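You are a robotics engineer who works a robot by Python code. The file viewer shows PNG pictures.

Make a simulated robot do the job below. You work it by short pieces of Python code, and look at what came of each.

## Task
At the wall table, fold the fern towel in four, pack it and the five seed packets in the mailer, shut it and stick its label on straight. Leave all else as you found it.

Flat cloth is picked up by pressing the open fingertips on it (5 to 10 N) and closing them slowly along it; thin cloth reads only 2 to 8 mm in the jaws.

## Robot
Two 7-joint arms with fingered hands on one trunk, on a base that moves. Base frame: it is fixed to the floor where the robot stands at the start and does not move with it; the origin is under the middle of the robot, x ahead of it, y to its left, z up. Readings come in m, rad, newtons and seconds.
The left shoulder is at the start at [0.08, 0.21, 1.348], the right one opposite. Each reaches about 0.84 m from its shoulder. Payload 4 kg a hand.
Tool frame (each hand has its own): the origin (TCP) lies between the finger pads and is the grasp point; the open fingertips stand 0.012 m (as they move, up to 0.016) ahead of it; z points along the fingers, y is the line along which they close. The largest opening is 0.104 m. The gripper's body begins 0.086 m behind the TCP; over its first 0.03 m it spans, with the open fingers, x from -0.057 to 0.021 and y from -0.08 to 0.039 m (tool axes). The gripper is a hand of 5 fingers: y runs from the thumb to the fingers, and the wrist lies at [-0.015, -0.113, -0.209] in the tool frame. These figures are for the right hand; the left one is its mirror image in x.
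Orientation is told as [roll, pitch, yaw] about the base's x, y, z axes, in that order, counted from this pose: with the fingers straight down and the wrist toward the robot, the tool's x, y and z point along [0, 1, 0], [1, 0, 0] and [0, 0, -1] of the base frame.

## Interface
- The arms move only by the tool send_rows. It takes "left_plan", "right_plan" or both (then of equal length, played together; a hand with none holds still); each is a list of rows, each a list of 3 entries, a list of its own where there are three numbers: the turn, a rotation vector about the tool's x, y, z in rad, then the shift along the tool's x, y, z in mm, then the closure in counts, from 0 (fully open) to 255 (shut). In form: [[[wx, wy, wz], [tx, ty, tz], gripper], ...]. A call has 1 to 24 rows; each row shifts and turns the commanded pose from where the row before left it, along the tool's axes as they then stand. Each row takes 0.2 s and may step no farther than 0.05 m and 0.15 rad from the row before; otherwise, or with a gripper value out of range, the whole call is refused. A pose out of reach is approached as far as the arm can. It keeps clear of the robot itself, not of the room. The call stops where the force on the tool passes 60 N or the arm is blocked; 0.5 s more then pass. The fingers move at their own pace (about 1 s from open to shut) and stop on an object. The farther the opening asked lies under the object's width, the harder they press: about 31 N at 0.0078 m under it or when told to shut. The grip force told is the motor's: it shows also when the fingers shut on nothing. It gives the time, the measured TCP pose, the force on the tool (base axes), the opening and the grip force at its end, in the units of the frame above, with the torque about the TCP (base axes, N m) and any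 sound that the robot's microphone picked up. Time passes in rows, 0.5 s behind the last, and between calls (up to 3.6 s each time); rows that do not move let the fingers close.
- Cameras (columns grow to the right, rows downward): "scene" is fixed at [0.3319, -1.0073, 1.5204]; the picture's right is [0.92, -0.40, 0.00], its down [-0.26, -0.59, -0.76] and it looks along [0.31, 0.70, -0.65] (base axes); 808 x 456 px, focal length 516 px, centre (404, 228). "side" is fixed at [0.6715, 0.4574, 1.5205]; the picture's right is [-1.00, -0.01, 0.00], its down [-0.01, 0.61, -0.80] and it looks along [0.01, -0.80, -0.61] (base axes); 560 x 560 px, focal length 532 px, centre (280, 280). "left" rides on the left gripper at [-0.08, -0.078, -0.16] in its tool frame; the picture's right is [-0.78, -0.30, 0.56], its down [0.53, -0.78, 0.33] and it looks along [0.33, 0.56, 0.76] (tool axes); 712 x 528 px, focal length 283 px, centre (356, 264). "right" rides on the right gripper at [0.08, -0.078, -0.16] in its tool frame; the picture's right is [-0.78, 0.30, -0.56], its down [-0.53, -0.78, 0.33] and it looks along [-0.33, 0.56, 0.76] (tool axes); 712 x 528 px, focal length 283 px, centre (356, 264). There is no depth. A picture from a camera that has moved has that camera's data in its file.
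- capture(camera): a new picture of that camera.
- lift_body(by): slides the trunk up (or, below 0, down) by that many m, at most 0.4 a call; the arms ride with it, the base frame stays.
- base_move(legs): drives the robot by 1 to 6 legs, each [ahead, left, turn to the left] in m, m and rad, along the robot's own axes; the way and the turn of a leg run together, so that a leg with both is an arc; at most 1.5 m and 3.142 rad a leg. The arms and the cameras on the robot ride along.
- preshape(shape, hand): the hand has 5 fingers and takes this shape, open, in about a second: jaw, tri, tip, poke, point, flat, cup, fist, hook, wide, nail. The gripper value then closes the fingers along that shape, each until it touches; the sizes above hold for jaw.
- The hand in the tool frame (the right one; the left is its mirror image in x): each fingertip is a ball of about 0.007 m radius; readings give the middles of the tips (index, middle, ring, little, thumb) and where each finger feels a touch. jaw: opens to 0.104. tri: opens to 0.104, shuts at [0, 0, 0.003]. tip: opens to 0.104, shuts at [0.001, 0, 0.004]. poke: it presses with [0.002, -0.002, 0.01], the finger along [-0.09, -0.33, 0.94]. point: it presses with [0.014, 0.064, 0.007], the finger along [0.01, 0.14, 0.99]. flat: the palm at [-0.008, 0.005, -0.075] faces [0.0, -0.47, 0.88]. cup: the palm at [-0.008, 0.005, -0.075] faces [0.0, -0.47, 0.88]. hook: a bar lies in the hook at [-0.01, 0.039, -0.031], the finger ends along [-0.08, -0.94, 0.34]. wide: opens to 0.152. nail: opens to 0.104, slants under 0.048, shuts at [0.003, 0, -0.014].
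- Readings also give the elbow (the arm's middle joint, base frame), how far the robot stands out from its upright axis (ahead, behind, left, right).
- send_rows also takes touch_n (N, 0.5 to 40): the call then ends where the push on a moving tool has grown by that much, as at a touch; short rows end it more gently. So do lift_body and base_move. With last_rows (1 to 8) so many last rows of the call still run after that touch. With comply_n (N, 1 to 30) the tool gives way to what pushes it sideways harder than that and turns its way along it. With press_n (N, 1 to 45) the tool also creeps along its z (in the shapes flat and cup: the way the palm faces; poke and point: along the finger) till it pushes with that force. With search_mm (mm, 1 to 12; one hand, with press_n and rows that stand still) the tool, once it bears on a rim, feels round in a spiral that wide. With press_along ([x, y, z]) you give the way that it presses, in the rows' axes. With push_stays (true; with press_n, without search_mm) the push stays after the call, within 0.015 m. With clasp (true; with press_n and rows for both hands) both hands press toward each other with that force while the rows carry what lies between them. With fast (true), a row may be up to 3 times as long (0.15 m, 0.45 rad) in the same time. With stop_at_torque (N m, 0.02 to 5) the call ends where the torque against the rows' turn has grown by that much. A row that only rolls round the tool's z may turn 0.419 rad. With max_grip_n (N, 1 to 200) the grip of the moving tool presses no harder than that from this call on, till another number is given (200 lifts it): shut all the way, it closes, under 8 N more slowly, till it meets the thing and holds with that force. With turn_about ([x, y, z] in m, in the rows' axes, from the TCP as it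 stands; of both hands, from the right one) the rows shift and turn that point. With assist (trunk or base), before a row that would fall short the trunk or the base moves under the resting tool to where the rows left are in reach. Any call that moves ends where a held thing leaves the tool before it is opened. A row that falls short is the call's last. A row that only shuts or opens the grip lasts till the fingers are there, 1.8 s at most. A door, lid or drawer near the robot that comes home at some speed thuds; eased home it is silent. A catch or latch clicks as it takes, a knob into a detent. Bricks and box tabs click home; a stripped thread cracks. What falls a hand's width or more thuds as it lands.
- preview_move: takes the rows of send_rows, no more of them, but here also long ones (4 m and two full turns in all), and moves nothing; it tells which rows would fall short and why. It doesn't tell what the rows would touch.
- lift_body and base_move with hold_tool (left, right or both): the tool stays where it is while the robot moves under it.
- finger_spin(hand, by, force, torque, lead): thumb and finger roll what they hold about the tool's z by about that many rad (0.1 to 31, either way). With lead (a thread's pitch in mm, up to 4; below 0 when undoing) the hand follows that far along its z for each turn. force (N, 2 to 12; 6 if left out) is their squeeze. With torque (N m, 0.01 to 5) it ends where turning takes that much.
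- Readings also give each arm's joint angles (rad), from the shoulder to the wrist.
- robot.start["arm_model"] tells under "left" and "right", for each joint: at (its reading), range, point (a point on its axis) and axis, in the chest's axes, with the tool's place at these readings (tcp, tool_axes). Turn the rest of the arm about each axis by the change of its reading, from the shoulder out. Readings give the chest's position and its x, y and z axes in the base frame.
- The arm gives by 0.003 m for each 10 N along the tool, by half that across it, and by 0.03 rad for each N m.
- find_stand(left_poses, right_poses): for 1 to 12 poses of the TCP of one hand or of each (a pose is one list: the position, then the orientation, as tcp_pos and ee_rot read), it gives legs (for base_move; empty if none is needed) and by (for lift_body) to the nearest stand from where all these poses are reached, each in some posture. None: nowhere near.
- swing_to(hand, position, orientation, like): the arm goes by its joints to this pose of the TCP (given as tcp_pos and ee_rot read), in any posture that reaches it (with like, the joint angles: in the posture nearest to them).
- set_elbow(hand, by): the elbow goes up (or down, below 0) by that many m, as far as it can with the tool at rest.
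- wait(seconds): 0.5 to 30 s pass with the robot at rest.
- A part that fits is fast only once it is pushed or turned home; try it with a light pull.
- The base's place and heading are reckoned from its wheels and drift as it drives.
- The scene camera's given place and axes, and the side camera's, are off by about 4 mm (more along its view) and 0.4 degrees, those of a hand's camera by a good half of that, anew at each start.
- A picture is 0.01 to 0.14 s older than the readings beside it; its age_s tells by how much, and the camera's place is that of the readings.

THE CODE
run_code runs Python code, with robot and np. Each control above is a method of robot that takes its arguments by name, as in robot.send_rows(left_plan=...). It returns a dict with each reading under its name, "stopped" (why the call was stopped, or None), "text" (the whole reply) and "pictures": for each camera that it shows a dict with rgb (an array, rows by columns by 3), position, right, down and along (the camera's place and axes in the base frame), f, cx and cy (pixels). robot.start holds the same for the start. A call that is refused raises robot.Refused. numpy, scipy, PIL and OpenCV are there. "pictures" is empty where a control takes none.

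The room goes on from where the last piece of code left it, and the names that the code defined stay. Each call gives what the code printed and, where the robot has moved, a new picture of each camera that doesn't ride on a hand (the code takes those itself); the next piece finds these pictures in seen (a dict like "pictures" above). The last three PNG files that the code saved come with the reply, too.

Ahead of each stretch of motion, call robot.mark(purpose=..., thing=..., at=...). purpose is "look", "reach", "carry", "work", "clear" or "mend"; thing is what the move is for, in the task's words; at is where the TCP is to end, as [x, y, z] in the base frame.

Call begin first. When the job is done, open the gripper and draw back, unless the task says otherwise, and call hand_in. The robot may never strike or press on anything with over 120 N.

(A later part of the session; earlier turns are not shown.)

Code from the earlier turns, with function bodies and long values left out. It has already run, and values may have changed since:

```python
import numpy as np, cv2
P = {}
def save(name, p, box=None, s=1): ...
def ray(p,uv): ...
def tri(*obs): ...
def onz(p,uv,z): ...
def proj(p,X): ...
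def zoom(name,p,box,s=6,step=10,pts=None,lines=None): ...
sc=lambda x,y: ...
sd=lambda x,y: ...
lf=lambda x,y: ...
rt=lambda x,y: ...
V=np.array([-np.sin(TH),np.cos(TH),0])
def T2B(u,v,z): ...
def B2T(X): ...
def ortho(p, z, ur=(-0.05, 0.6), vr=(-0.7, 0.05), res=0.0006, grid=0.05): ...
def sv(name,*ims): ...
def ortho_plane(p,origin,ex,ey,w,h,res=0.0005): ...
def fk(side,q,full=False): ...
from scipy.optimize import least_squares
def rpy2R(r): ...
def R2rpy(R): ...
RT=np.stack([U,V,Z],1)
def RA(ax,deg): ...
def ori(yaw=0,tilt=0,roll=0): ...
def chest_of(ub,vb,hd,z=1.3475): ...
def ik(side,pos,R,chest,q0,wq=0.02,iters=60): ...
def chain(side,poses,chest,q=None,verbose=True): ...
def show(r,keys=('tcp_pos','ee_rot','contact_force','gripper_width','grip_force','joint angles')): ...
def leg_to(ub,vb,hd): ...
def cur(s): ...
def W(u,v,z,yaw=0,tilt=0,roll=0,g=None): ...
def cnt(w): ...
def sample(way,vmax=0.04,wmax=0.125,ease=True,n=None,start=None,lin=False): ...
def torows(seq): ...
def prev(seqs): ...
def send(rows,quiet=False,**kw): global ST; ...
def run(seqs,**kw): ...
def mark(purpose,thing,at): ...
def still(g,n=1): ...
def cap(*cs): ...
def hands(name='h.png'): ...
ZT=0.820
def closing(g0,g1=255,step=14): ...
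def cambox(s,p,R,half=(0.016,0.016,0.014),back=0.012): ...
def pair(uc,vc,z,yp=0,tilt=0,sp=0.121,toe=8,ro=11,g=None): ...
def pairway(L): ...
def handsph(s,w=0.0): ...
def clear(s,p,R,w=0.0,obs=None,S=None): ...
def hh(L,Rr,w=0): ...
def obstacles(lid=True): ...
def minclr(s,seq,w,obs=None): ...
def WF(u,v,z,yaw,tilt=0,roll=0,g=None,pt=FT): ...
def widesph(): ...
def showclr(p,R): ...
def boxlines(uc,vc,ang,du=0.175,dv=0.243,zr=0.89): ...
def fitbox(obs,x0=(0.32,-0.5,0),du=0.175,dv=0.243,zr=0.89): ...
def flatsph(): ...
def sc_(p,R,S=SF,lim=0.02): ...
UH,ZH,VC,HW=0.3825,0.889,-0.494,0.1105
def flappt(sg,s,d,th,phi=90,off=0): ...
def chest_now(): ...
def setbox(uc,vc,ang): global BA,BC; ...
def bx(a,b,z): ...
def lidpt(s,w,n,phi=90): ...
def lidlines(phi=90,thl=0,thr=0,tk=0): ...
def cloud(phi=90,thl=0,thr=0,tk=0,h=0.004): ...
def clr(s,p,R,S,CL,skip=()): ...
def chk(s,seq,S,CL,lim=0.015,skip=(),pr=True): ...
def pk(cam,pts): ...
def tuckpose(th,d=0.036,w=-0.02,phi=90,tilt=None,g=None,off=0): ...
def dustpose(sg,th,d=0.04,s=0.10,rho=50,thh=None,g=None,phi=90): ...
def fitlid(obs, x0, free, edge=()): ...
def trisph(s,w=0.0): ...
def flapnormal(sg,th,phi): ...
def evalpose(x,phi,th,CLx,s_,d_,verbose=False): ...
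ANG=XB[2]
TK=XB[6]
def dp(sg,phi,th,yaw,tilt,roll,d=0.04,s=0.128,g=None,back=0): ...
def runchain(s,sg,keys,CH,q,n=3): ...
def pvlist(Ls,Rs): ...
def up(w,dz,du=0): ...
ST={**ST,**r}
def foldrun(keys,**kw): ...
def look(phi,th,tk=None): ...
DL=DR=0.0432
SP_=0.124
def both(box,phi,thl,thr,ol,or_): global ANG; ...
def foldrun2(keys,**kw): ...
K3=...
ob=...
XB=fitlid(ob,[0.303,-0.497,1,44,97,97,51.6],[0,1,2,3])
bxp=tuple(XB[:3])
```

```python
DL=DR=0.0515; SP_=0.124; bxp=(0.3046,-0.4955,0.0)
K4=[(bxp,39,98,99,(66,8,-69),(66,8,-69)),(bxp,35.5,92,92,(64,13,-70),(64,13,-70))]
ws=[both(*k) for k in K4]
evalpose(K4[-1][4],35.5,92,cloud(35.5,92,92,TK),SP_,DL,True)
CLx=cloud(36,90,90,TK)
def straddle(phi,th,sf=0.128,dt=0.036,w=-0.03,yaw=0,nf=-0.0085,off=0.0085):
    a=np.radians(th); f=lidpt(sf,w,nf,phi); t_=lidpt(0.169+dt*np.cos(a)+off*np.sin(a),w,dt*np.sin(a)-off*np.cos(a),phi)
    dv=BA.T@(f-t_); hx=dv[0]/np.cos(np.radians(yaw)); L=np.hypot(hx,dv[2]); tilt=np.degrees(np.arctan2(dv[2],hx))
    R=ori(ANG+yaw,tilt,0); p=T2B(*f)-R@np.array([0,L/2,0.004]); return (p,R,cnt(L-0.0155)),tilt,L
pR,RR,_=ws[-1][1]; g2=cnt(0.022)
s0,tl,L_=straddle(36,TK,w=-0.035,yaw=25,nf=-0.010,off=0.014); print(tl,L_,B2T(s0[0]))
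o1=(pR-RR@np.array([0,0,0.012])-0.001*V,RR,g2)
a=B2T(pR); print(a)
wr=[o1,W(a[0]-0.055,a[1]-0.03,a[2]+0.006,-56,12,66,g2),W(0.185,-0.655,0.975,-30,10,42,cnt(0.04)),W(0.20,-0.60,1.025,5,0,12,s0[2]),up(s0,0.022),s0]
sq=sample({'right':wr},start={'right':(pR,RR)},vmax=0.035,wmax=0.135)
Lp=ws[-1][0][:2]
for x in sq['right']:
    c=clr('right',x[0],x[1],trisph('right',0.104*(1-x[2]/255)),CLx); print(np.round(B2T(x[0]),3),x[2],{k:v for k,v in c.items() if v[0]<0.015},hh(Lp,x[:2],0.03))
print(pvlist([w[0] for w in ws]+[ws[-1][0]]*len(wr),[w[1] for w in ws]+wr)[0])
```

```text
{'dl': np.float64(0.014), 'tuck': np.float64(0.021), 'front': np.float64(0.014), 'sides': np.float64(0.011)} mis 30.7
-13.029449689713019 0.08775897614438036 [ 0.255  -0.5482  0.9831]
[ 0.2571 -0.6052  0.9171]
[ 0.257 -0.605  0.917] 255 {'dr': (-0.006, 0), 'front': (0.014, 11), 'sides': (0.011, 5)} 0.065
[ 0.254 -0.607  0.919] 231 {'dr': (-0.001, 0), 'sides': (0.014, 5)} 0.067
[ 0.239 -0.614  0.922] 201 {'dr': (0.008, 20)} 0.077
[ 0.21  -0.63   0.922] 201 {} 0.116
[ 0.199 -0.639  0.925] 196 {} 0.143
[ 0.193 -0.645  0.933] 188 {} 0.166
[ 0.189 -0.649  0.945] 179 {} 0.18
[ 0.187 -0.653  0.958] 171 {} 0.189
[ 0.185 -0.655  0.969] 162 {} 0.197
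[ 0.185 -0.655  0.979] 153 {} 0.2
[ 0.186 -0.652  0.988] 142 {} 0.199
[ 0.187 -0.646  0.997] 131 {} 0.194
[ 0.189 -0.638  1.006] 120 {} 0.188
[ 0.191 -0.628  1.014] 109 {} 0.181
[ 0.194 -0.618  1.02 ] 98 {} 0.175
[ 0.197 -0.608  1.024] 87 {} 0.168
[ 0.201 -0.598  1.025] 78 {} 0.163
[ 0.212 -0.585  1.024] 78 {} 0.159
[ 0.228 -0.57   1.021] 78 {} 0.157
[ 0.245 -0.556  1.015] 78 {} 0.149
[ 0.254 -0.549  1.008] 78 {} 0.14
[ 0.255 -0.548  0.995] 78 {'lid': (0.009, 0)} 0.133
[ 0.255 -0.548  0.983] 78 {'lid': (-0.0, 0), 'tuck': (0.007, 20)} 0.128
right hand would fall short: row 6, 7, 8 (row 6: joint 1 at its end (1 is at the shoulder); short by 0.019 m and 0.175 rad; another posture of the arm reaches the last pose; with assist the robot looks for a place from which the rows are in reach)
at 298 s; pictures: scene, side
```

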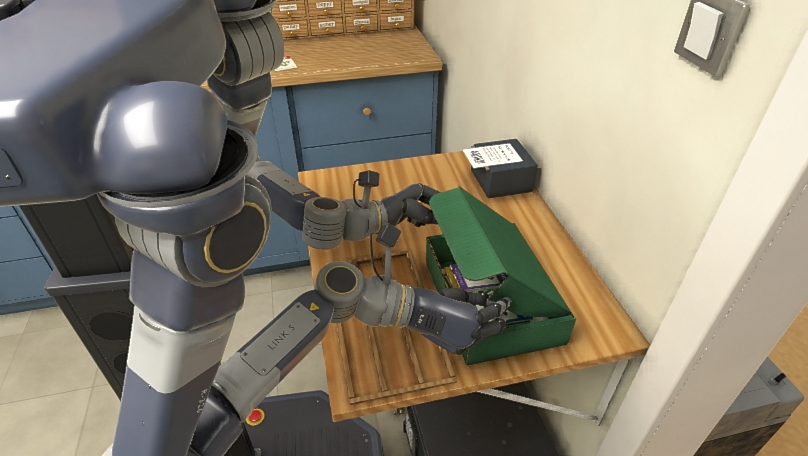

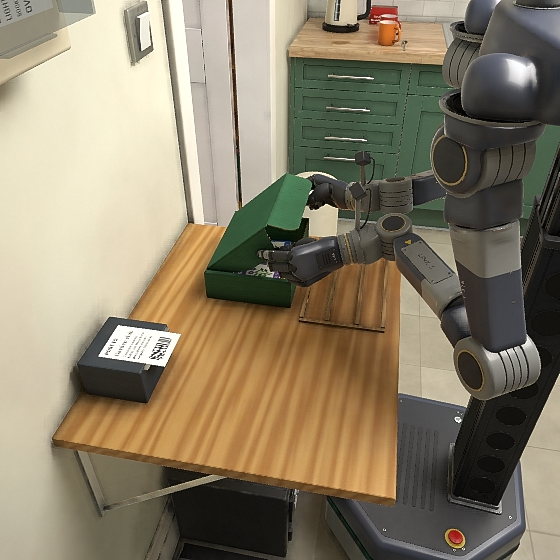

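```python
def straddle(phi,th,sf=0.128,dt=0.036,w=-0.03,yaw=0,roll=0,nf=-0.0085,off=0.0085,sg=-1):
    # middle finger on the lid top, thumb on the tuck's outer face; hand leans sideways by roll about its closing line
    a=np.radians(th); f=lidpt(sf,w,nf,phi); t_=lidpt(0.169+dt*np.cos(a)+off*np.sin(a),w,dt*np.sin(a)-off*np.cos(a),phi)
    def res(x):
        R=ori(ANG+yaw,x[0],roll); d=RT.T@R@np.array([sg*0.009,x[1],0.001]); e=BA.T@(d-(f-t_)); return [e[0],e[2]]
    x=least_squares(res,[0,0.07]).x; R=ori(ANG+yaw,x[0],roll)
    return (T2B(*f)-R@np.array([sg*0.009,x[1]/2,0.004]),R,cnt(x[1]-0.0155)),x[0],x[1]
for yaw,roll,w_ in ((0,35,-0.05),(15,35,-0.05),(30,30,-0.05),(30,40,-0.06),(0,45,-0.07)):
    s0,tl,L_=straddle(36,TK,w=w_,yaw=yaw,roll=roll,nf=-0.010,off=0.014)
    s1,tl1,L1_=straddle(24,80,w=w_,yaw=yaw,roll=roll); s2,tl2,L2_=straddle(24,108,w=w_,yaw=yaw,roll=roll,dt=0.033)
    wr=[o1,W(a[0]-0.045,a[1]-0.03,a[2]+0.006,-56,12,66,g2),W(0.215,-0.665,0.985,-30,5,55,cnt(0.04)),W(0.235,-0.63,1.015,yaw-8,-5,roll+8,s0[2]),up(s0,0.02),s0]
    t=pvlist([w[0] for w in ws]+[ws[-1][0]]*(len(wr)+2),[w[1] for w in ws]+wr+[s1,s2])[0]
    c=clr('right',s0[0],s0[1],trisph('right',L_-0.0155),CLx)
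    print(yaw,roll,'tilts',round(tl),round(tl1),round(tl2),'L',round(L_,3),round(L2_,3),{k:v for k,v in c.items() if v[0]<0.015},hh(Lp,s0[:2],0.07),t)
```

```text
0 35 tilts -10 18 30 L 0.08 0.057 {'lid': (0.0, 5), 'dr': (0.005, 17), 'tuck': (0.006, 20)} 0.124 right hand would fall short: row 7, 8, 9 (row 7: joint 1 at its end (1 is at the shoulder); short by 0.055 m and 0.14 rad; another posture of the arm reaches the last pose; with assist the robot looks for a place from which the rows are in reach)
15 35 tilts -10 18 29 L 0.081 0.057 {'lid': (0.001, 5), 'dr': (0.013, 17), 'tuck': (0.006, 20)} 0.125 right hand would fall short: row 7, 8, 9 (row 7: joint 1, 2 at its end (1 is at the shoulder); short by 0.057 m and 0.14 rad; another posture of the arm reaches the last pose; with assist the robot looks for a place from which the rows are in reach)
30 30 tilts -10 16 27 L 0.087 0.061 {'lid': (0.001, 5), 'tuck': (0.006, 20)} 0.124 right hand would fall short: row 7, 8, 9 (row 7: joint 1, 2 at its end (1 is at the shoulder); short by 0.072 m and 0.227 rad; another posture of the arm reaches the last pose; with assist the robot looks for a place from which the rows are in reach)
30 40 tilts -9 17 28 L 0.088 0.061 {'lid': (0.001, 5), 'tuck': (0.006, 20)} 0.135 right hand would fall short: row 7, 8, 9 (row 7: joint 1, 2 at its end (1 is at the shoulder); short by 0.055 m and 0.192 rad; another posture of the arm reaches the last pose; with assist the robot looks for a place from which the rows are in reach)
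0 45 tilts -9 19 31 L 0.08 0.057 {'lid': (-0.0, 5), 'dr': (0.002, 12), 'tuck': (0.006, 20)} 0.142 right hand would fall short: row 7, 8 (row 7: joint 1 at its end (1 is at the shoulder); short by 0.016 m and 0.052 rad; another posture of the arm reaches the last pose; with assist the robot looks for a place from which the rows are in reach)
at 298 s; pictures: scene, side
```

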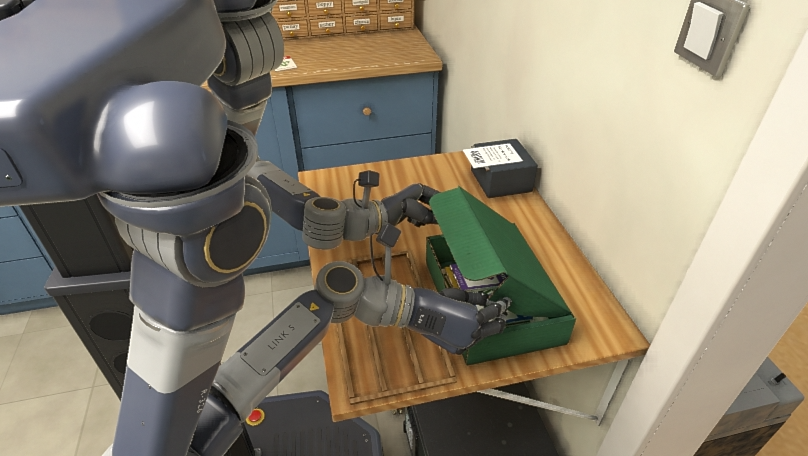

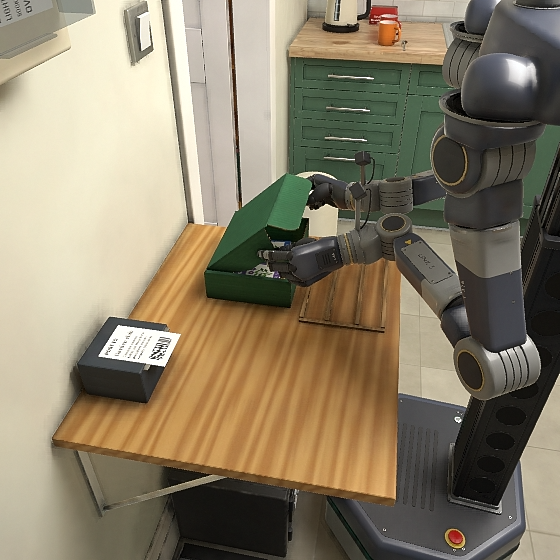

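```python
def jsim(s,seq,q=None,CH=None):
    q=np.array(ST[s+'_joint angles']) if q is None else q; CH=CH or chest_now(); mm=9; ee=0
    for x in seq: q,e,m,pts=ik(s,x[0],x[1],CH,q,iters=12); mm=min(mm,m); ee=max(ee,e)
    return 'e%.3f m%.2f'%(ee,mm),np.round(q,2),np.round(B2T(pts[3]),2),np.round(B2T(pts[5]),2)
for yaw,roll,w_ in ((10,45,-0.065),(25,45,-0.06),(40,40,-0.06),(20,38,-0.055)):
  s0,tl,L_=straddle(36,TK,w=w_,yaw=yaw,roll=roll,nf=-0.010,off=0.014)
  s1,tl1,L1_=straddle(24,80,w=w_,yaw=yaw,roll=roll); s2,tl2,L2_=straddle(24,108,w=w_,yaw=yaw,roll=roll,dt=0.033)
  for nm,mid in (('a',[W(0.225,-0.64,0.925,-48,10,68,g2),W(0.245,-0.675,0.965,-10,5,66,cnt(0.04)),W(0.255,-0.64,1.01,yaw,-6,56,s0[2])]),
                 ('b',[W(0.228,-0.645,0.925,-42,10,70,g2),W(0.27,-0.69,0.96,0,5,72,cnt(0.04)),W(0.27,-0.65,1.01,yaw,-6,62,s0[2])])):
    wr=[o1]+mid+[up(s0,0.02),s0]
    t=pvlist([w[0] for w in ws]+[ws[-1][0]]*(len(wr)+2),[w[1] for w in ws]+wr+[s1,s2])[0]
    c=clr('right',s0[0],s0[1],trisph('right',L_-0.0155),CLx)
    print(yaw,roll,nm,{k:v for k,v in c.items() if v[0]<0.015},t[:150]); print('    ',jsim('right',[w[1] for w in ws]+wr),jsim('right',[w[1] for w in ws]+wr+[s1,s2]))
```

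```text
10 45 a {'lid': (0.0, 5), 'dr': (0.006, 12), 'tuck': (0.006, 20)} right hand would fall short: row 6, 7, 8, 9 (row 6: joint 2, 7 at its end (1 is at the shoulder); short by 0.037 m and 0.262 rad; another posture of t
     ('e0.316 m0.00', array([-1.87, -1.15,  1.12,  1.95, -0.44,  0.17,  3.  ]), array([-0.05, -0.95,  1.12]), array([ 0.15, -0.74,  1.06])) ('e0.316 m0.00', array([-1.46, -0.81,  0.96,  1.91, -1.  ,  0.31,  2.27]), array([-0.15, -0.89,  1.03]), array([ 0.11, -0.75,  1.  ]))
10 45 b {'lid': (0.0, 5), 'dr': (0.006, 12), 'tuck': (0.006, 20)} right hand would fall short: row 4, 5, 6, 7, 8, 9 (row 4: joint 7 at its end (1 is at the shoulder); short by 0.016 m and 0.157 rad; another posture o
     ('e0.428 m0.00', array([-1.87, -1.15,  1.12,  1.95, -0.44,  0.16,  3.  ]), array([-0.05, -0.95,  1.12]), array([ 0.15, -0.74,  1.06])) ('e0.428 m0.00', array([-1.46, -0.81,  0.96,  1.91, -1.  ,  0.31,  2.27]), array([-0.15, -0.89,  1.03]), array([ 0.11, -0.75,  1.  ]))
25 45 a {'lid': (0.0, 5), 'dr': (0.012, 12), 'tuck': (0.006, 20)} right hand would fall short: row 6, 7, 8, 9 (row 6: joint 2, 7 at its end (1 is at the shoulder); short by 0.029 m and 0.314 rad; another posture of t
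     ('e0.168 m0.00', array([-1.87, -1.15,  1.5 ,  1.79, -1.34,  0.91,  3.  ]), array([-0.05, -0.95,  1.11]), array([ 0.21, -0.8 ,  1.13])) ('e0.168 m0.00', array([-1.53, -0.56,  1.35,  1.74, -1.3 ,  0.92,  2.44]), array([-0.13, -0.83,  0.98]), array([ 0.16, -0.78,  1.  ]))
25 45 b {'lid': (0.0, 5), 'dr': (0.012, 12), 'tuck': (0.006, 20)} right hand would fall short: row 4, 5, 6, 7, 8, 9 (row 4: joint 7 at its end (1 is at the shoulder); short by 0.016 m and 0.157 rad; another posture o
     ('e0.444 m0.00', array([-1.87, -1.15,  1.38,  1.81, -1.21,  0.71,  3.  ]), array([-0.05, -0.95,  1.11]), array([ 0.2 , -0.79,  1.1 ])) ('e0.444 m0.00', array([-1.56, -0.62,  1.32,  1.74, -1.24,  0.86,  2.42]), array([-0.13, -0.85,  0.99]), array([ 0.16, -0.78,  1.  ]))
40 40 a {'lid': (0.001, 5), 'tuck': (0.011, 20)} right hand would fall short: row 6, 7, 8, 9, 10 (row 6: joint 1, 7 at its end (1 is at the shoulder); short by 0.018 m and 0.262 rad; another posture 
     ('e0.149 m0.00', array([-1.87, -1.15,  1.6 ,  1.68, -1.27,  1.15,  3.  ]), array([-0.05, -0.95,  1.11]), array([ 0.23, -0.84,  1.14])) ('e0.149 m0.00', array([-1.83, -0.68,  1.58,  1.62, -1.25,  1.1 ,  2.43]), array([-0.08, -0.87,  1.  ]), array([ 0.21, -0.79,  1.03]))
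40 40 b {'lid': (0.001, 5), 'tuck': (0.011, 20)} right hand would fall short: row 4, 5, 6, 7, 8, 9, 10 (row 4: joint 7 at its end (1 is at the shoulder); short by 0.016 m and 0.157 rad; another postu
     ('e0.479 m0.00', array([-1.87, -1.15,  1.6 ,  1.68, -1.27,  1.15,  3.  ]), array([-0.05, -0.95,  1.11]), array([ 0.23, -0.84,  1.14])) ('e0.479 m0.00', array([-1.83, -0.68,  1.58,  1.62, -1.25,  1.1 ,  2.43]), array([-0.08, -0.87,  1.  ]), array([ 0.21, -0.79,  1.03]))
20 38 a {'lid': (0.001, 5), 'tuck': (0.006, 20)} right hand would fall short: row 6, 7, 8, 9 (row 6: joint 2, 7 at its end (1 is at the shoulder); short by 0.032 m and 0.297 rad; another posture of t
     ('e0.306 m0.00', array([-1.87, -0.99,  1.76,  1.89, -1.76,  1.28,  3.  ]), array([-0.06, -0.92,  1.06]), array([ 0.2 , -0.8 ,  1.17])) ('e0.306 m0.00', array([-1.13, -0.35,  1.09,  1.91, -1.71,  0.95,  2.57]), array([-0.16, -0.76,  0.95]), array([ 0.13, -0.75,  1.02]))
20 38 b {'lid': (0.001, 5), 'tuck': (0.006, 20)} right hand would fall short: row 4, 5, 6, 7, 8, 9 (row 4: joint 7 at its end (1 is at the shoulder); short by 0.016 m and 0.157 rad; another posture o
     ('e0.435 m0.00', array([-1.87, -1.15,  1.17,  1.92, -0.68,  0.23,  3.  ]), array([-0.05, -0.95,  1.12]), array([ 0.16, -0.75,  1.07])) ('e0.435 m0.00', array([-1.56, -0.81,  1.09,  1.91, -1.29,  0.43,  2.51]), array([-0.13, -0.9 ,  1.03]), array([ 0.13, -0.75,  1.02]))
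at 298 s; pictures: scene, side
```

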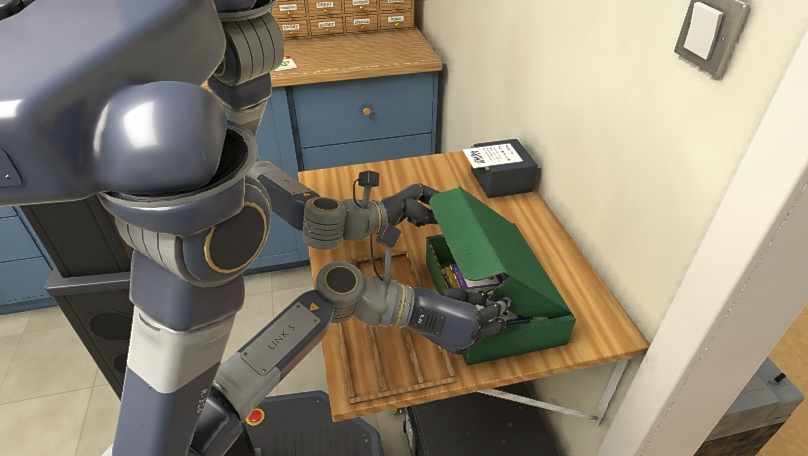

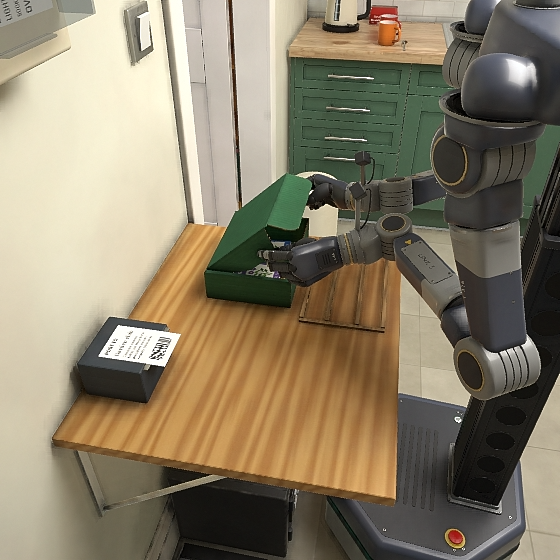

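```python
good=[]
for yaw,roll,w_ in ((0,40,-0.06),(10,40,-0.06),(10,33,-0.055),(25,35,-0.055)):
  s0,tl,L_=straddle(36,TK,w=w_,yaw=yaw,roll=roll,nf=-0.010,off=0.014)
  s1,tl1,L1_=straddle(24,80,w=w_,yaw=yaw,roll=roll); s2,tl2,L2_=straddle(24,108,w=w_,yaw=yaw,roll=roll,dt=0.033)
  for nm,mid in (('c',[W(0.228,-0.64,0.922,-62,10,67,g2),W(0.26,-0.672,0.955,-58,0,54,cnt(0.03)),W(0.295,-0.67,1.01,-42,-6,42,cnt(0.045)),W(0.285,-0.62,1.025,-15,-10,roll,s0[2])]),
                 ('d',[W(0.228,-0.64,0.922,-62,10,67,g2),W(0.27,-0.672,0.955,-55,-5,54,cnt(0.03)),W(0.30,-0.66,1.01,-32,-14,42,cnt(0.045)),W(0.28,-0.61,1.022,-8,-14,roll,s0[2])])):
    wr=[o1]+mid+[up(s0,0.02),s0]
    t=pvlist([w[0] for w in ws]+[ws[-1][0]]*(len(wr)+2),[w[1] for w in ws]+wr+[s1,s2])[0]
    print(yaw,roll,nm,t[:150]); print('    ',jsim('right',[w[1] for w in ws]+wr),jsim('right',[w[1] for w in ws]+wr+[s1,s2]))
```

```text
0 40 c every row is in reach
     ('e0.000 m0.03', array([-0.83,  0.38,  0.96,  2.07,  0.37, -1.85,  0.23]), array([-0.03, -0.6 ,  0.95]), array([ 0.17, -0.7 ,  1.15])) ('e0.000 m0.03', array([-1.08, -0.59,  0.69,  2.06,  0.92, -0.29,  0.03]), array([-0.2 , -0.82,  0.99]), array([ 0.07, -0.7 ,  1.01]))
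0 40 d every row is in reach
     ('e0.115 m0.00', array([-1.87, -0.88,  1.61,  2.09,  1.01, -1.13,  1.04]), array([-0.06, -0.91,  1.04]), array([ 0.16, -0.74,  1.15])) ('e0.115 m0.00', array([-1.26, -0.69,  0.75,  2.06,  0.56, -0.19,  0.49]), array([-0.18, -0.86,  1.01]), array([ 0.07, -0.7 ,  1.01]))
10 40 c every row is in reach
     ('e0.019 m0.00', array([-0.63,  0.44,  0.83,  1.97,  0.46, -1.96,  0.09]), array([ 0.  , -0.6 ,  0.95]), array([ 0.19, -0.72,  1.15])) ('e0.019 m0.00', array([-0.85, -0.4 ,  0.77,  1.98,  1.37, -0.74, -0.53]), array([-0.19, -0.76,  0.96]), array([ 0.1 , -0.73,  1.01]))
10 40 d every row is in reach
     ('e0.119 m0.00', array([-1.87, -0.96,  1.64,  1.99,  1.26, -1.1 ,  0.78]), array([-0.06, -0.92,  1.06]), array([ 0.18, -0.76,  1.15])) ('e0.119 m0.00', array([-1.29, -0.65,  0.93,  1.98,  1.52, -0.41, -0.45]), array([-0.17, -0.85,  1.  ]), array([ 0.1 , -0.73,  1.01]))
10 33 c every row is in reach
     ('e0.031 m0.00', array([-0.71,  0.49,  0.81,  1.99,  0.29, -1.99,  0.05]), array([ 0.01, -0.59,  0.96]), array([ 0.2 , -0.69,  1.17])) ('e0.031 m0.00', array([-0.96, -0.46,  0.74,  2.07,  1.07, -0.6 , -0.27]), array([-0.19, -0.78,  0.97]), array([ 0.09, -0.71,  1.03]))
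10 33 d every row is in reach
     ('e0.172 m0.00', array([-1.87, -1.05,  1.63,  2.03,  1.17, -1.15,  0.9 ]), array([-0.06, -0.93,  1.08]), array([ 0.17, -0.76,  1.17])) ('e0.172 m0.00', array([-1.39, -0.72,  0.9 ,  2.07,  0.86, -0.3 ,  0.19]), array([-0.16, -0.87,  1.01]), array([ 0.09, -0.71,  1.03]))
25 35 c every row is in reach
     ('e0.084 m0.00', array([-0.35,  0.5 ,  0.49,  1.84,  0.56, -2.01, -0.05]), array([ 0.03, -0.63,  0.96]), array([ 0.23, -0.72,  1.16])) ('e0.084 m0.00', array([-0.44, -0.08,  0.64,  1.89,  1.23, -1.31, -0.65]), array([-0.13, -0.68,  0.93]), array([ 0.14, -0.75,  1.03]))
25 35 d every row is in reach
     ('e0.168 m0.00', array([-1.87, -1.1 ,  1.65,  1.88,  1.49, -1.13,  0.48]), array([-0.05, -0.94,  1.09]), array([ 0.2 , -0.8 ,  1.16])) ('e0.168 m0.00', array([-1.4 , -0.49,  1.25,  1.89,  1.52, -0.86, -0.55]), array([-0.15, -0.81,  0.97]), array([ 0.14, -0.75,  1.03]))
at 298 s; pictures: scene, side
```

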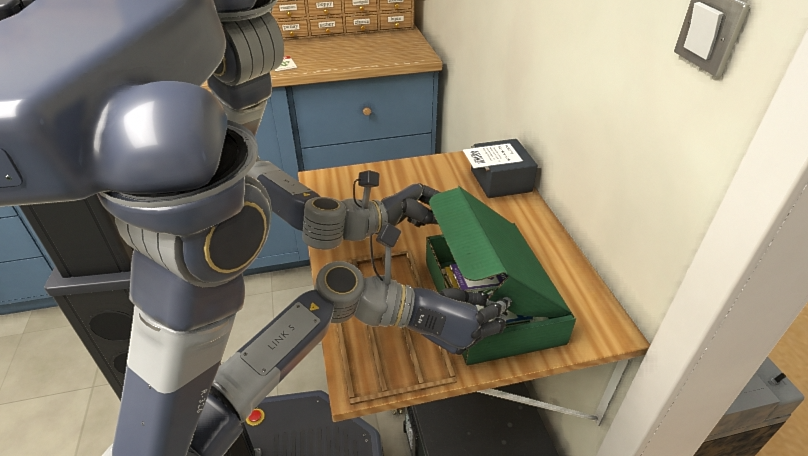

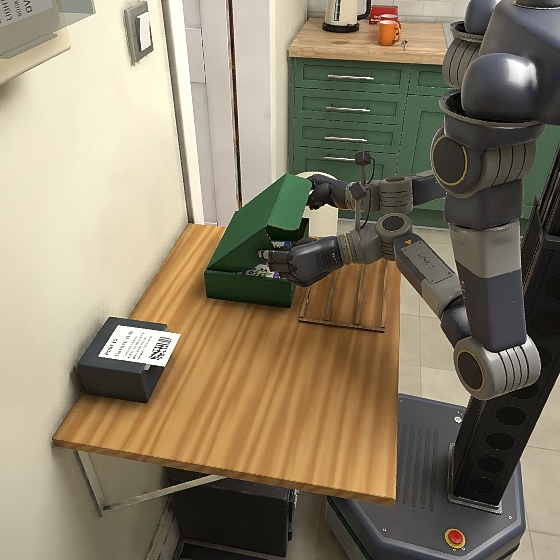

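```python
YW,RL,WW=0,40,-0.06
s0,tl,L_=straddle(36,TK,w=WW,yaw=YW,roll=RL,nf=-0.010,off=0.014)
wr=[o1,W(0.226,-0.628,0.921,-62,11,68,g2),W(0.245,-0.672,0.945,-59,2,57,cnt(0.03)),W(0.293,-0.672,1.01,-42,-6,42,cnt(0.045)),W(0.283,-0.62,1.022,-15,-10,RL,s0[2]),up(s0,0.022),up(s0,0.004)]
sq=sample({'right':wr},start={'right':(pR,RR)},vmax=0.035,wmax=0.135)
for x in sq['right']:
    c=clr('right',x[0],x[1],trisph('right',0.104*(1-x[2]/255)),CLx); print(np.round(B2T(x[0]),3),x[2],{k:v for k,v in c.items() if v[0]<0.015},hh(Lp,x[:2],0.03))
print(pvlist([w[0] for w in ws]+[ws[-1][0]]*len(wr),[w[1] for w in ws]+wr)[0], jsim('right',[w[1] for w in ws]+sq['right']))
```

```text
[ 0.257 -0.605  0.917] 255 {'dr': (-0.006, 0), 'front': (0.014, 11), 'sides': (0.011, 5)} 0.065
[ 0.253 -0.607  0.92 ] 228 {'dr': (-0.0, 0)} 0.067
[ 0.233 -0.619  0.921] 201 {'dr': (0.01, 20)} 0.083
[ 0.229 -0.643  0.924] 195 {} 0.117
[ 0.239 -0.668  0.938] 186 {} 0.152
[ 0.252 -0.672  0.954] 176 {} 0.175
[ 0.269 -0.672  0.976] 166 {} 0.192
[ 0.285 -0.672  0.997] 155 {} 0.218
[ 0.293 -0.672  1.01 ] 145 {} 0.244
[ 0.292 -0.668  1.015] 134 {} 0.251
[ 0.29  -0.656  1.018] 122 {} 0.243
[ 0.287 -0.64   1.021] 110 {} 0.231
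[ 0.283 -0.621  1.022] 99 {} 0.217
[ 0.272 -0.591  1.02 ] 98 {} 0.191
[ 0.258 -0.558  1.012] 98 {} 0.158
[ 0.255 -0.551  1.001] 98 {'lid': (0.014, 5)} 0.147
[ 0.255 -0.551  0.989] 98 {'lid': (0.003, 5), 'dr': (0.005, 17), 'tuck': (0.01, 11)} 0.141
every row is in reach ('e0.000 m0.04', array([-0.65,  0.33,  0.74,  2.08,  0.44, -1.83,  0.32]), array([-0.03, -0.62,  0.94]), array([ 0.17, -0.7 ,  1.16]))
at 298 s; pictures: scene, side
```

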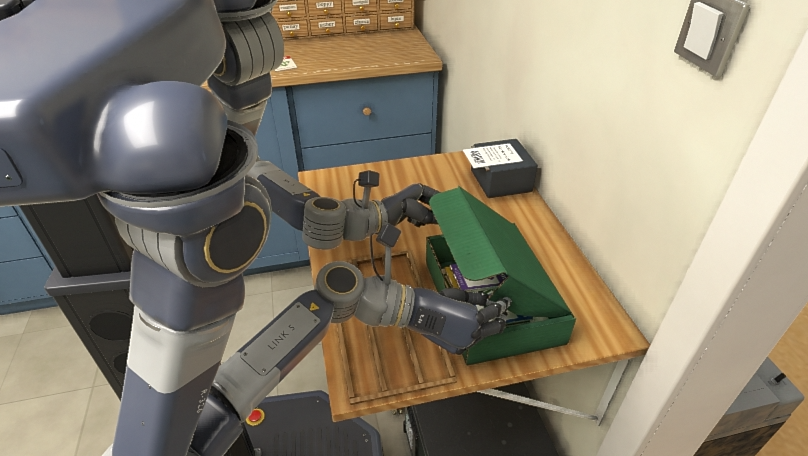

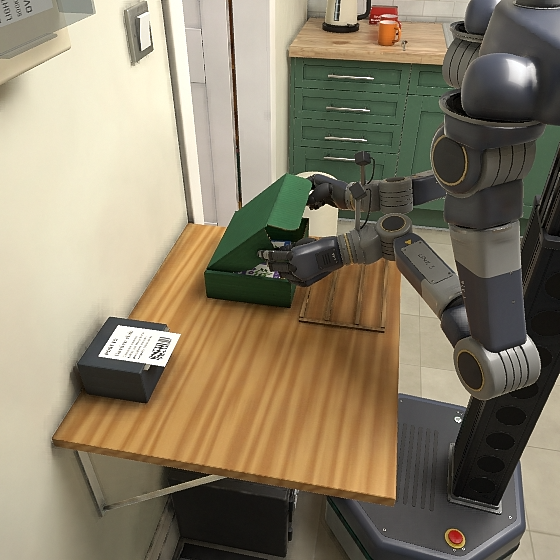

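```python
r=foldrun2(K4,vmax=0.006,wmax=0.05)
look(36,91)
sv('a.png',zoom(None,P['side'],(200,215,300,315),8,step=10),zoom(None,P['scene'],(480,265,580,365),8,step=10))
```

```text
preview 6 rows: every row is in reach
hh 0.04
t 299.8 stopped None
left T [ 0.2567 -0.3872  0.9174] rot [-1.228, -0.218, 0.921] F [0.8, 7.7, 2.0] w 0.0 g 19.9 q [-0.908, -0.401, -0.072, 1.862, -1.491, -1.295, 2.836]
right T [ 0.2577 -0.6061  0.9173] rot [1.223, -0.212, -1.297] F [-1.3, -7.7, -0.4] w 0.0001 g 19.7 q [-0.86, -0.48, 0.042, 1.906, -1.48, -0.979, 2.843]
[[-0.0115, 0.0103, 0.007], None, None, None, [0.0016, -0.0006, -0.0025]] [[0.0122, 0.007, 0.0067], [-0.0045, 0.0023, 0.0106], None, None, [0.001, -0.0036, 0.002]] [-0.21, -0.01, 0.33] [0.26, 0.01, -0.31] [-0.13 -0.14  0.96] [-0.2  -0.78  0.97]
at 300 s; pictures: scene, side, h.png, b.png, a.png
```

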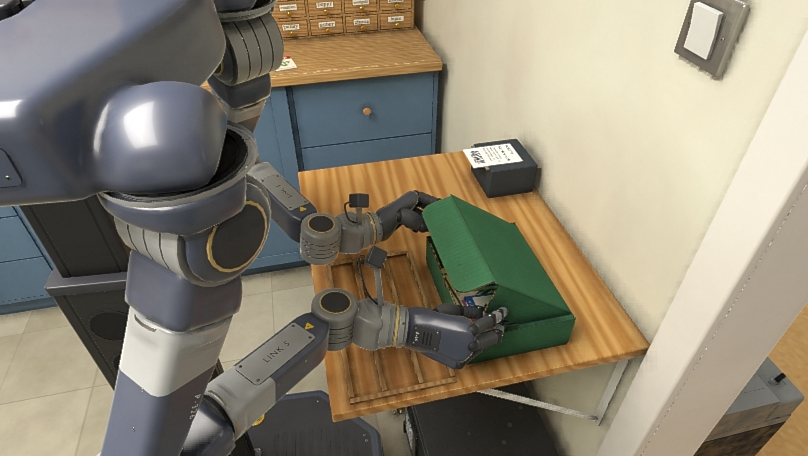

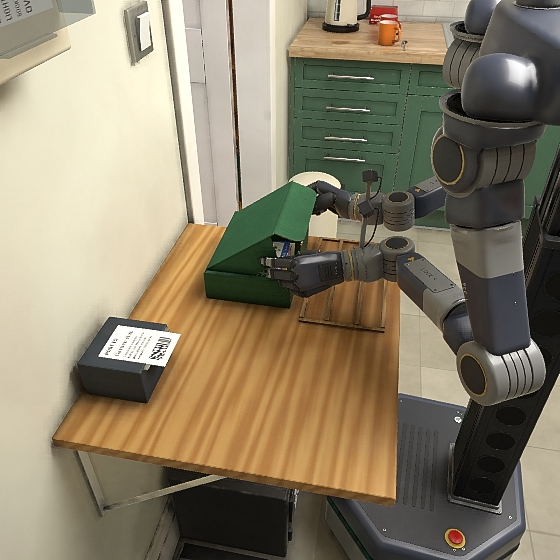

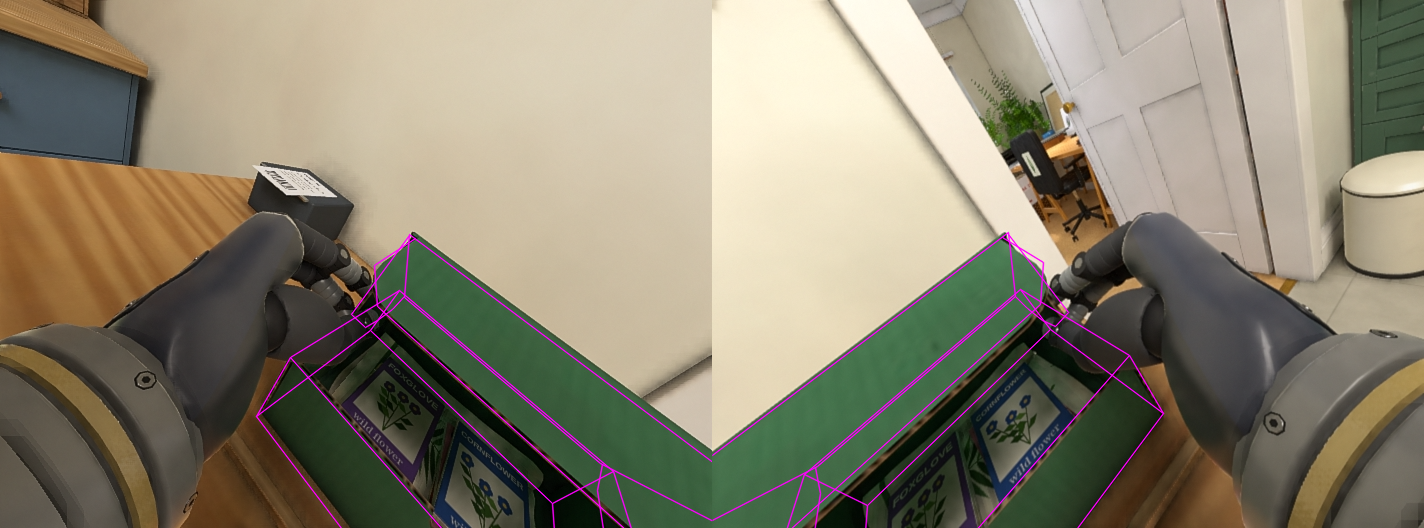

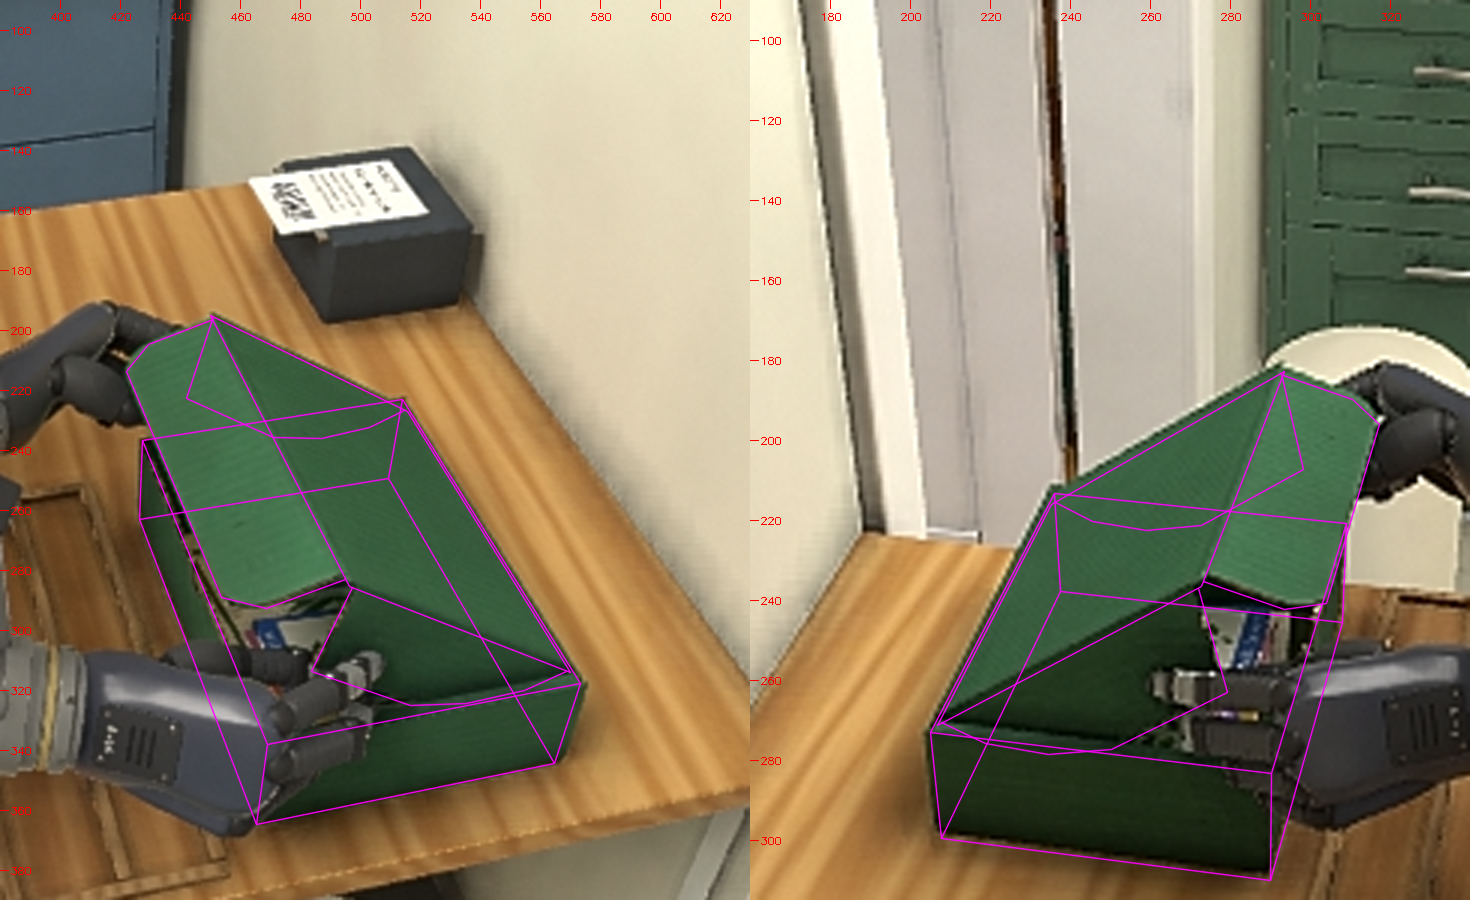

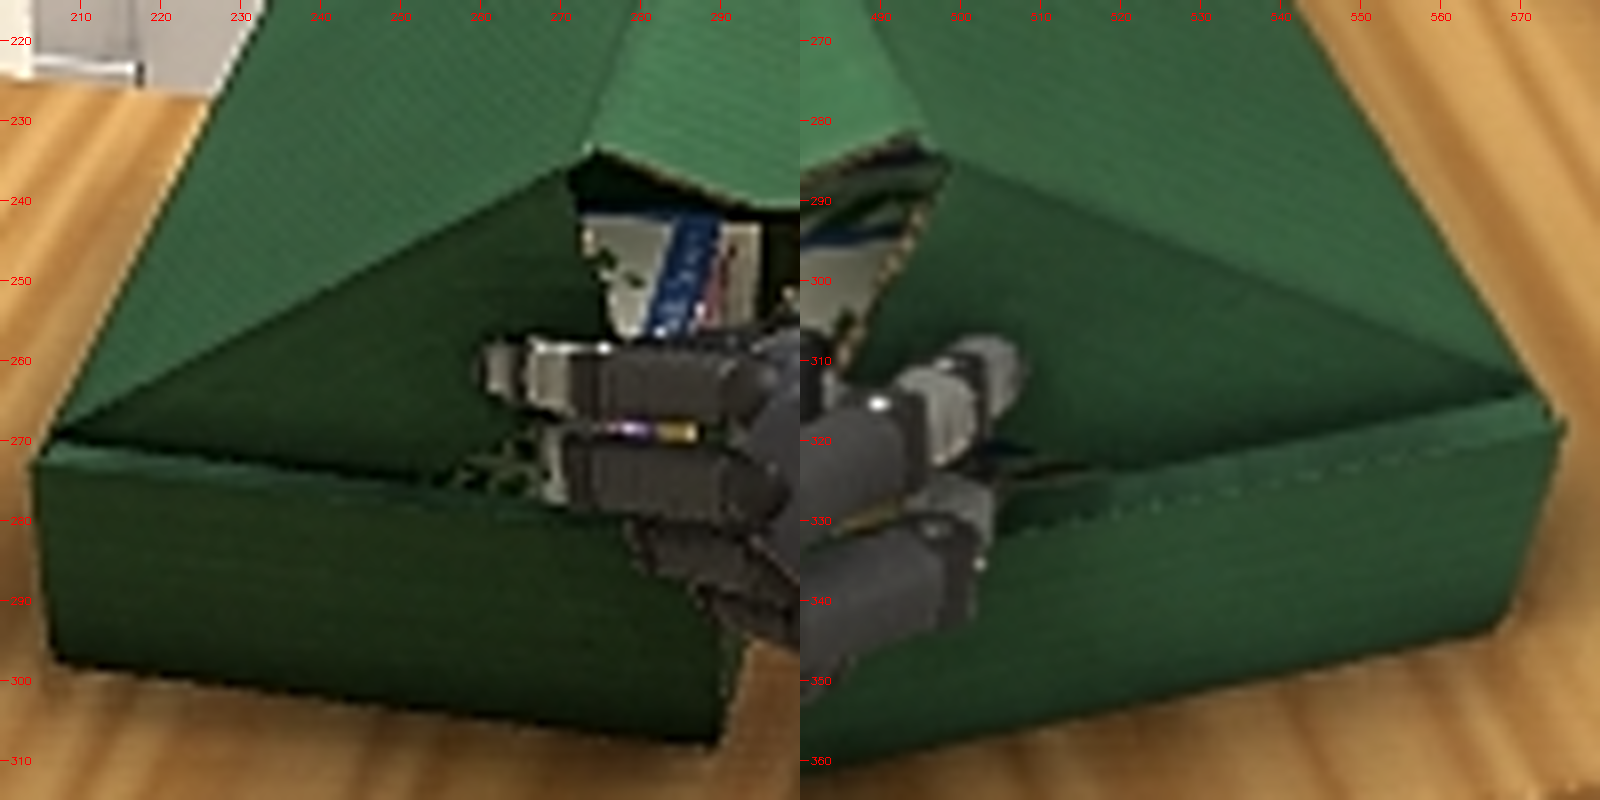

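```python
p,R=cur('right')
o1=(p-R@np.array([0,0,0.012])-0.001*V,R,g2)
wr[0]=o1
sq=sample({'right':wr},start={'right':(p+0.005*V,R)},vmax=0.035,wmax=0.135)
q_=sq['right']; q_=[q_[0],(p,R,g2)]+[(a_,b_,min(c_,g2)) for a_,b_,c_ in q_[1:]]
rr=torows(q_); pl_,Rl=cur('left'); dl=[float(x) for x in Rl.T@V*5]
rl=[[[0,0,0],dl,255]]+still(255,len(rr)-1)
t=robot.preview_move(left_plan=rl,right_plan=rr)['text']; print(t.split('\n')[0]); assert t.startswith('every row')
mark('reach','mailer lid',s0[0])
r=send({'left':rl,'right':rr}); print(r.get('left_touch'),r.get('right_touch'),r['left_torque'],np.round(B2T(r['right_elbow']),2))
look(36,90)
```

```text
every row is in reach
t 304.1 stopped None
left T [ 0.2589 -0.3861  0.9153] rot [-1.214, -0.216, 0.91] F [0.7, 1.3, -0.1] w 0.0 g 19.6 q [-0.906, -0.415, -0.065, 1.873, -1.482, -1.274, 2.829]
right T [ 0.2526 -0.5522  0.9888] rot [0.689, 0.167, -0.161] F [0.1, -0.7, -0.1] w 0.0634 g 0.1 q [-0.913, 0.456, 1.075, 2.086, 0.305, -1.906, 0.148]
[[-0.0106, 0.004, 0.0037], None, None, None, [-0.0027, -0.0028, 0.0026]] None [-0.15, 0.14, 0.16] [-0.02 -0.57  0.95]
at 304 s; pictures: scene, side, h.png, b.png
```

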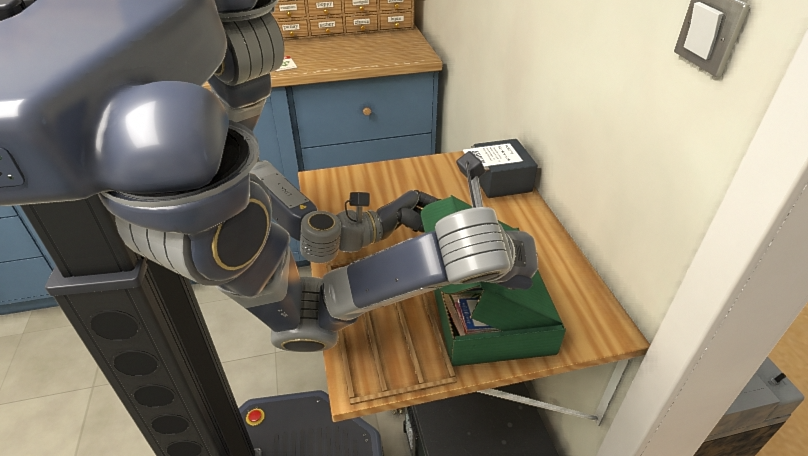

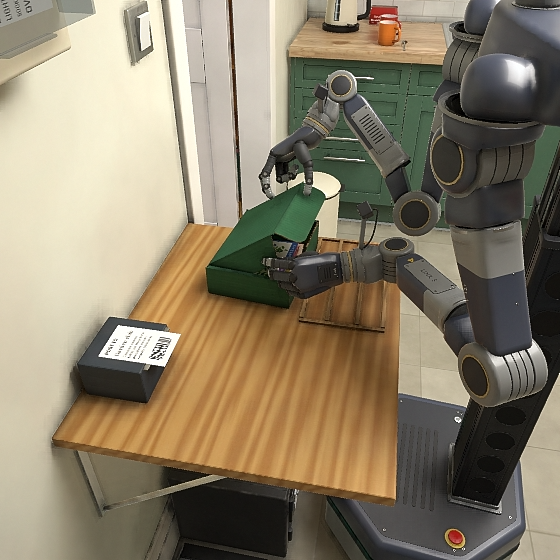

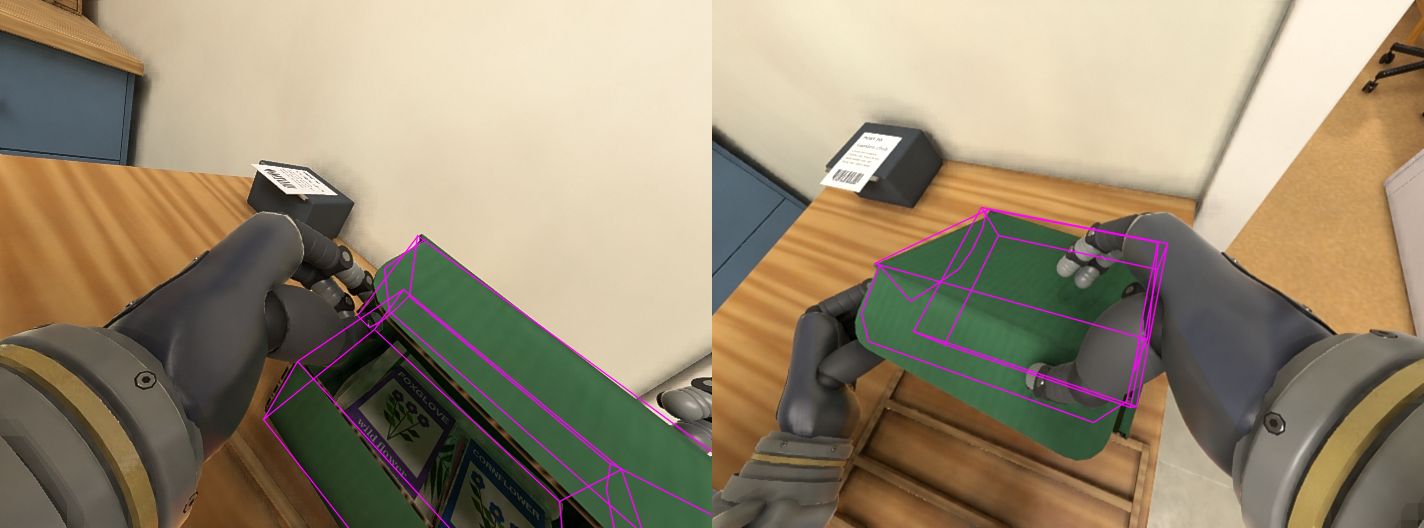

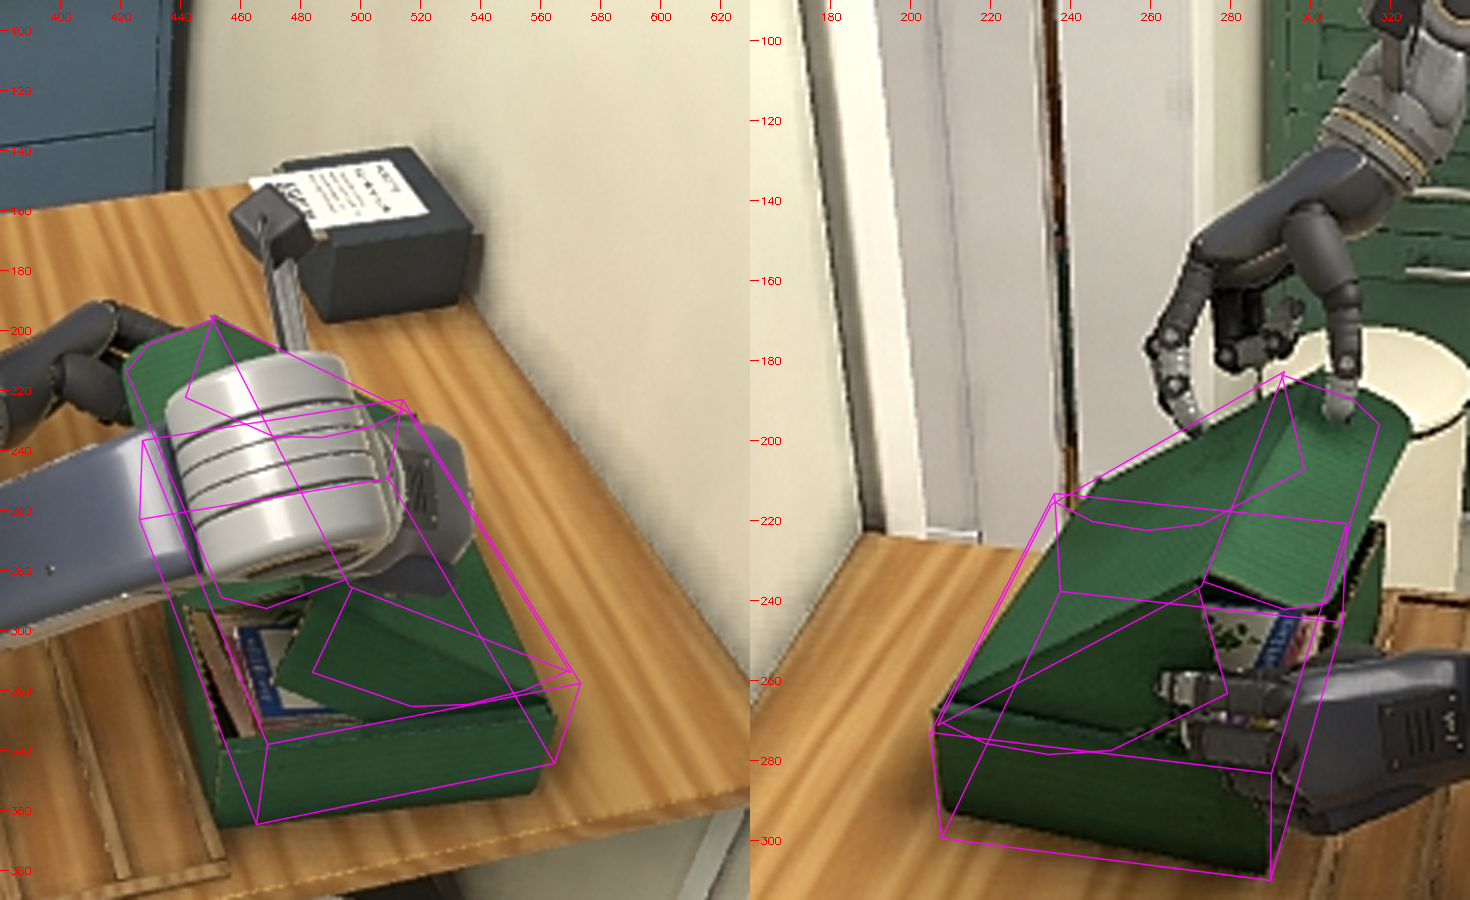

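```python
sv('a.png',zoom(None,P['side'],(195,170,335,320),6,step=10),zoom(None,P['scene'],(410,230,590,380),6,step=10))
sv('b.png',zoom(None,P['right'],(120,190,480,480),4,step=20))
```

```text
at 304 s; pictures: a.png, b.png
```

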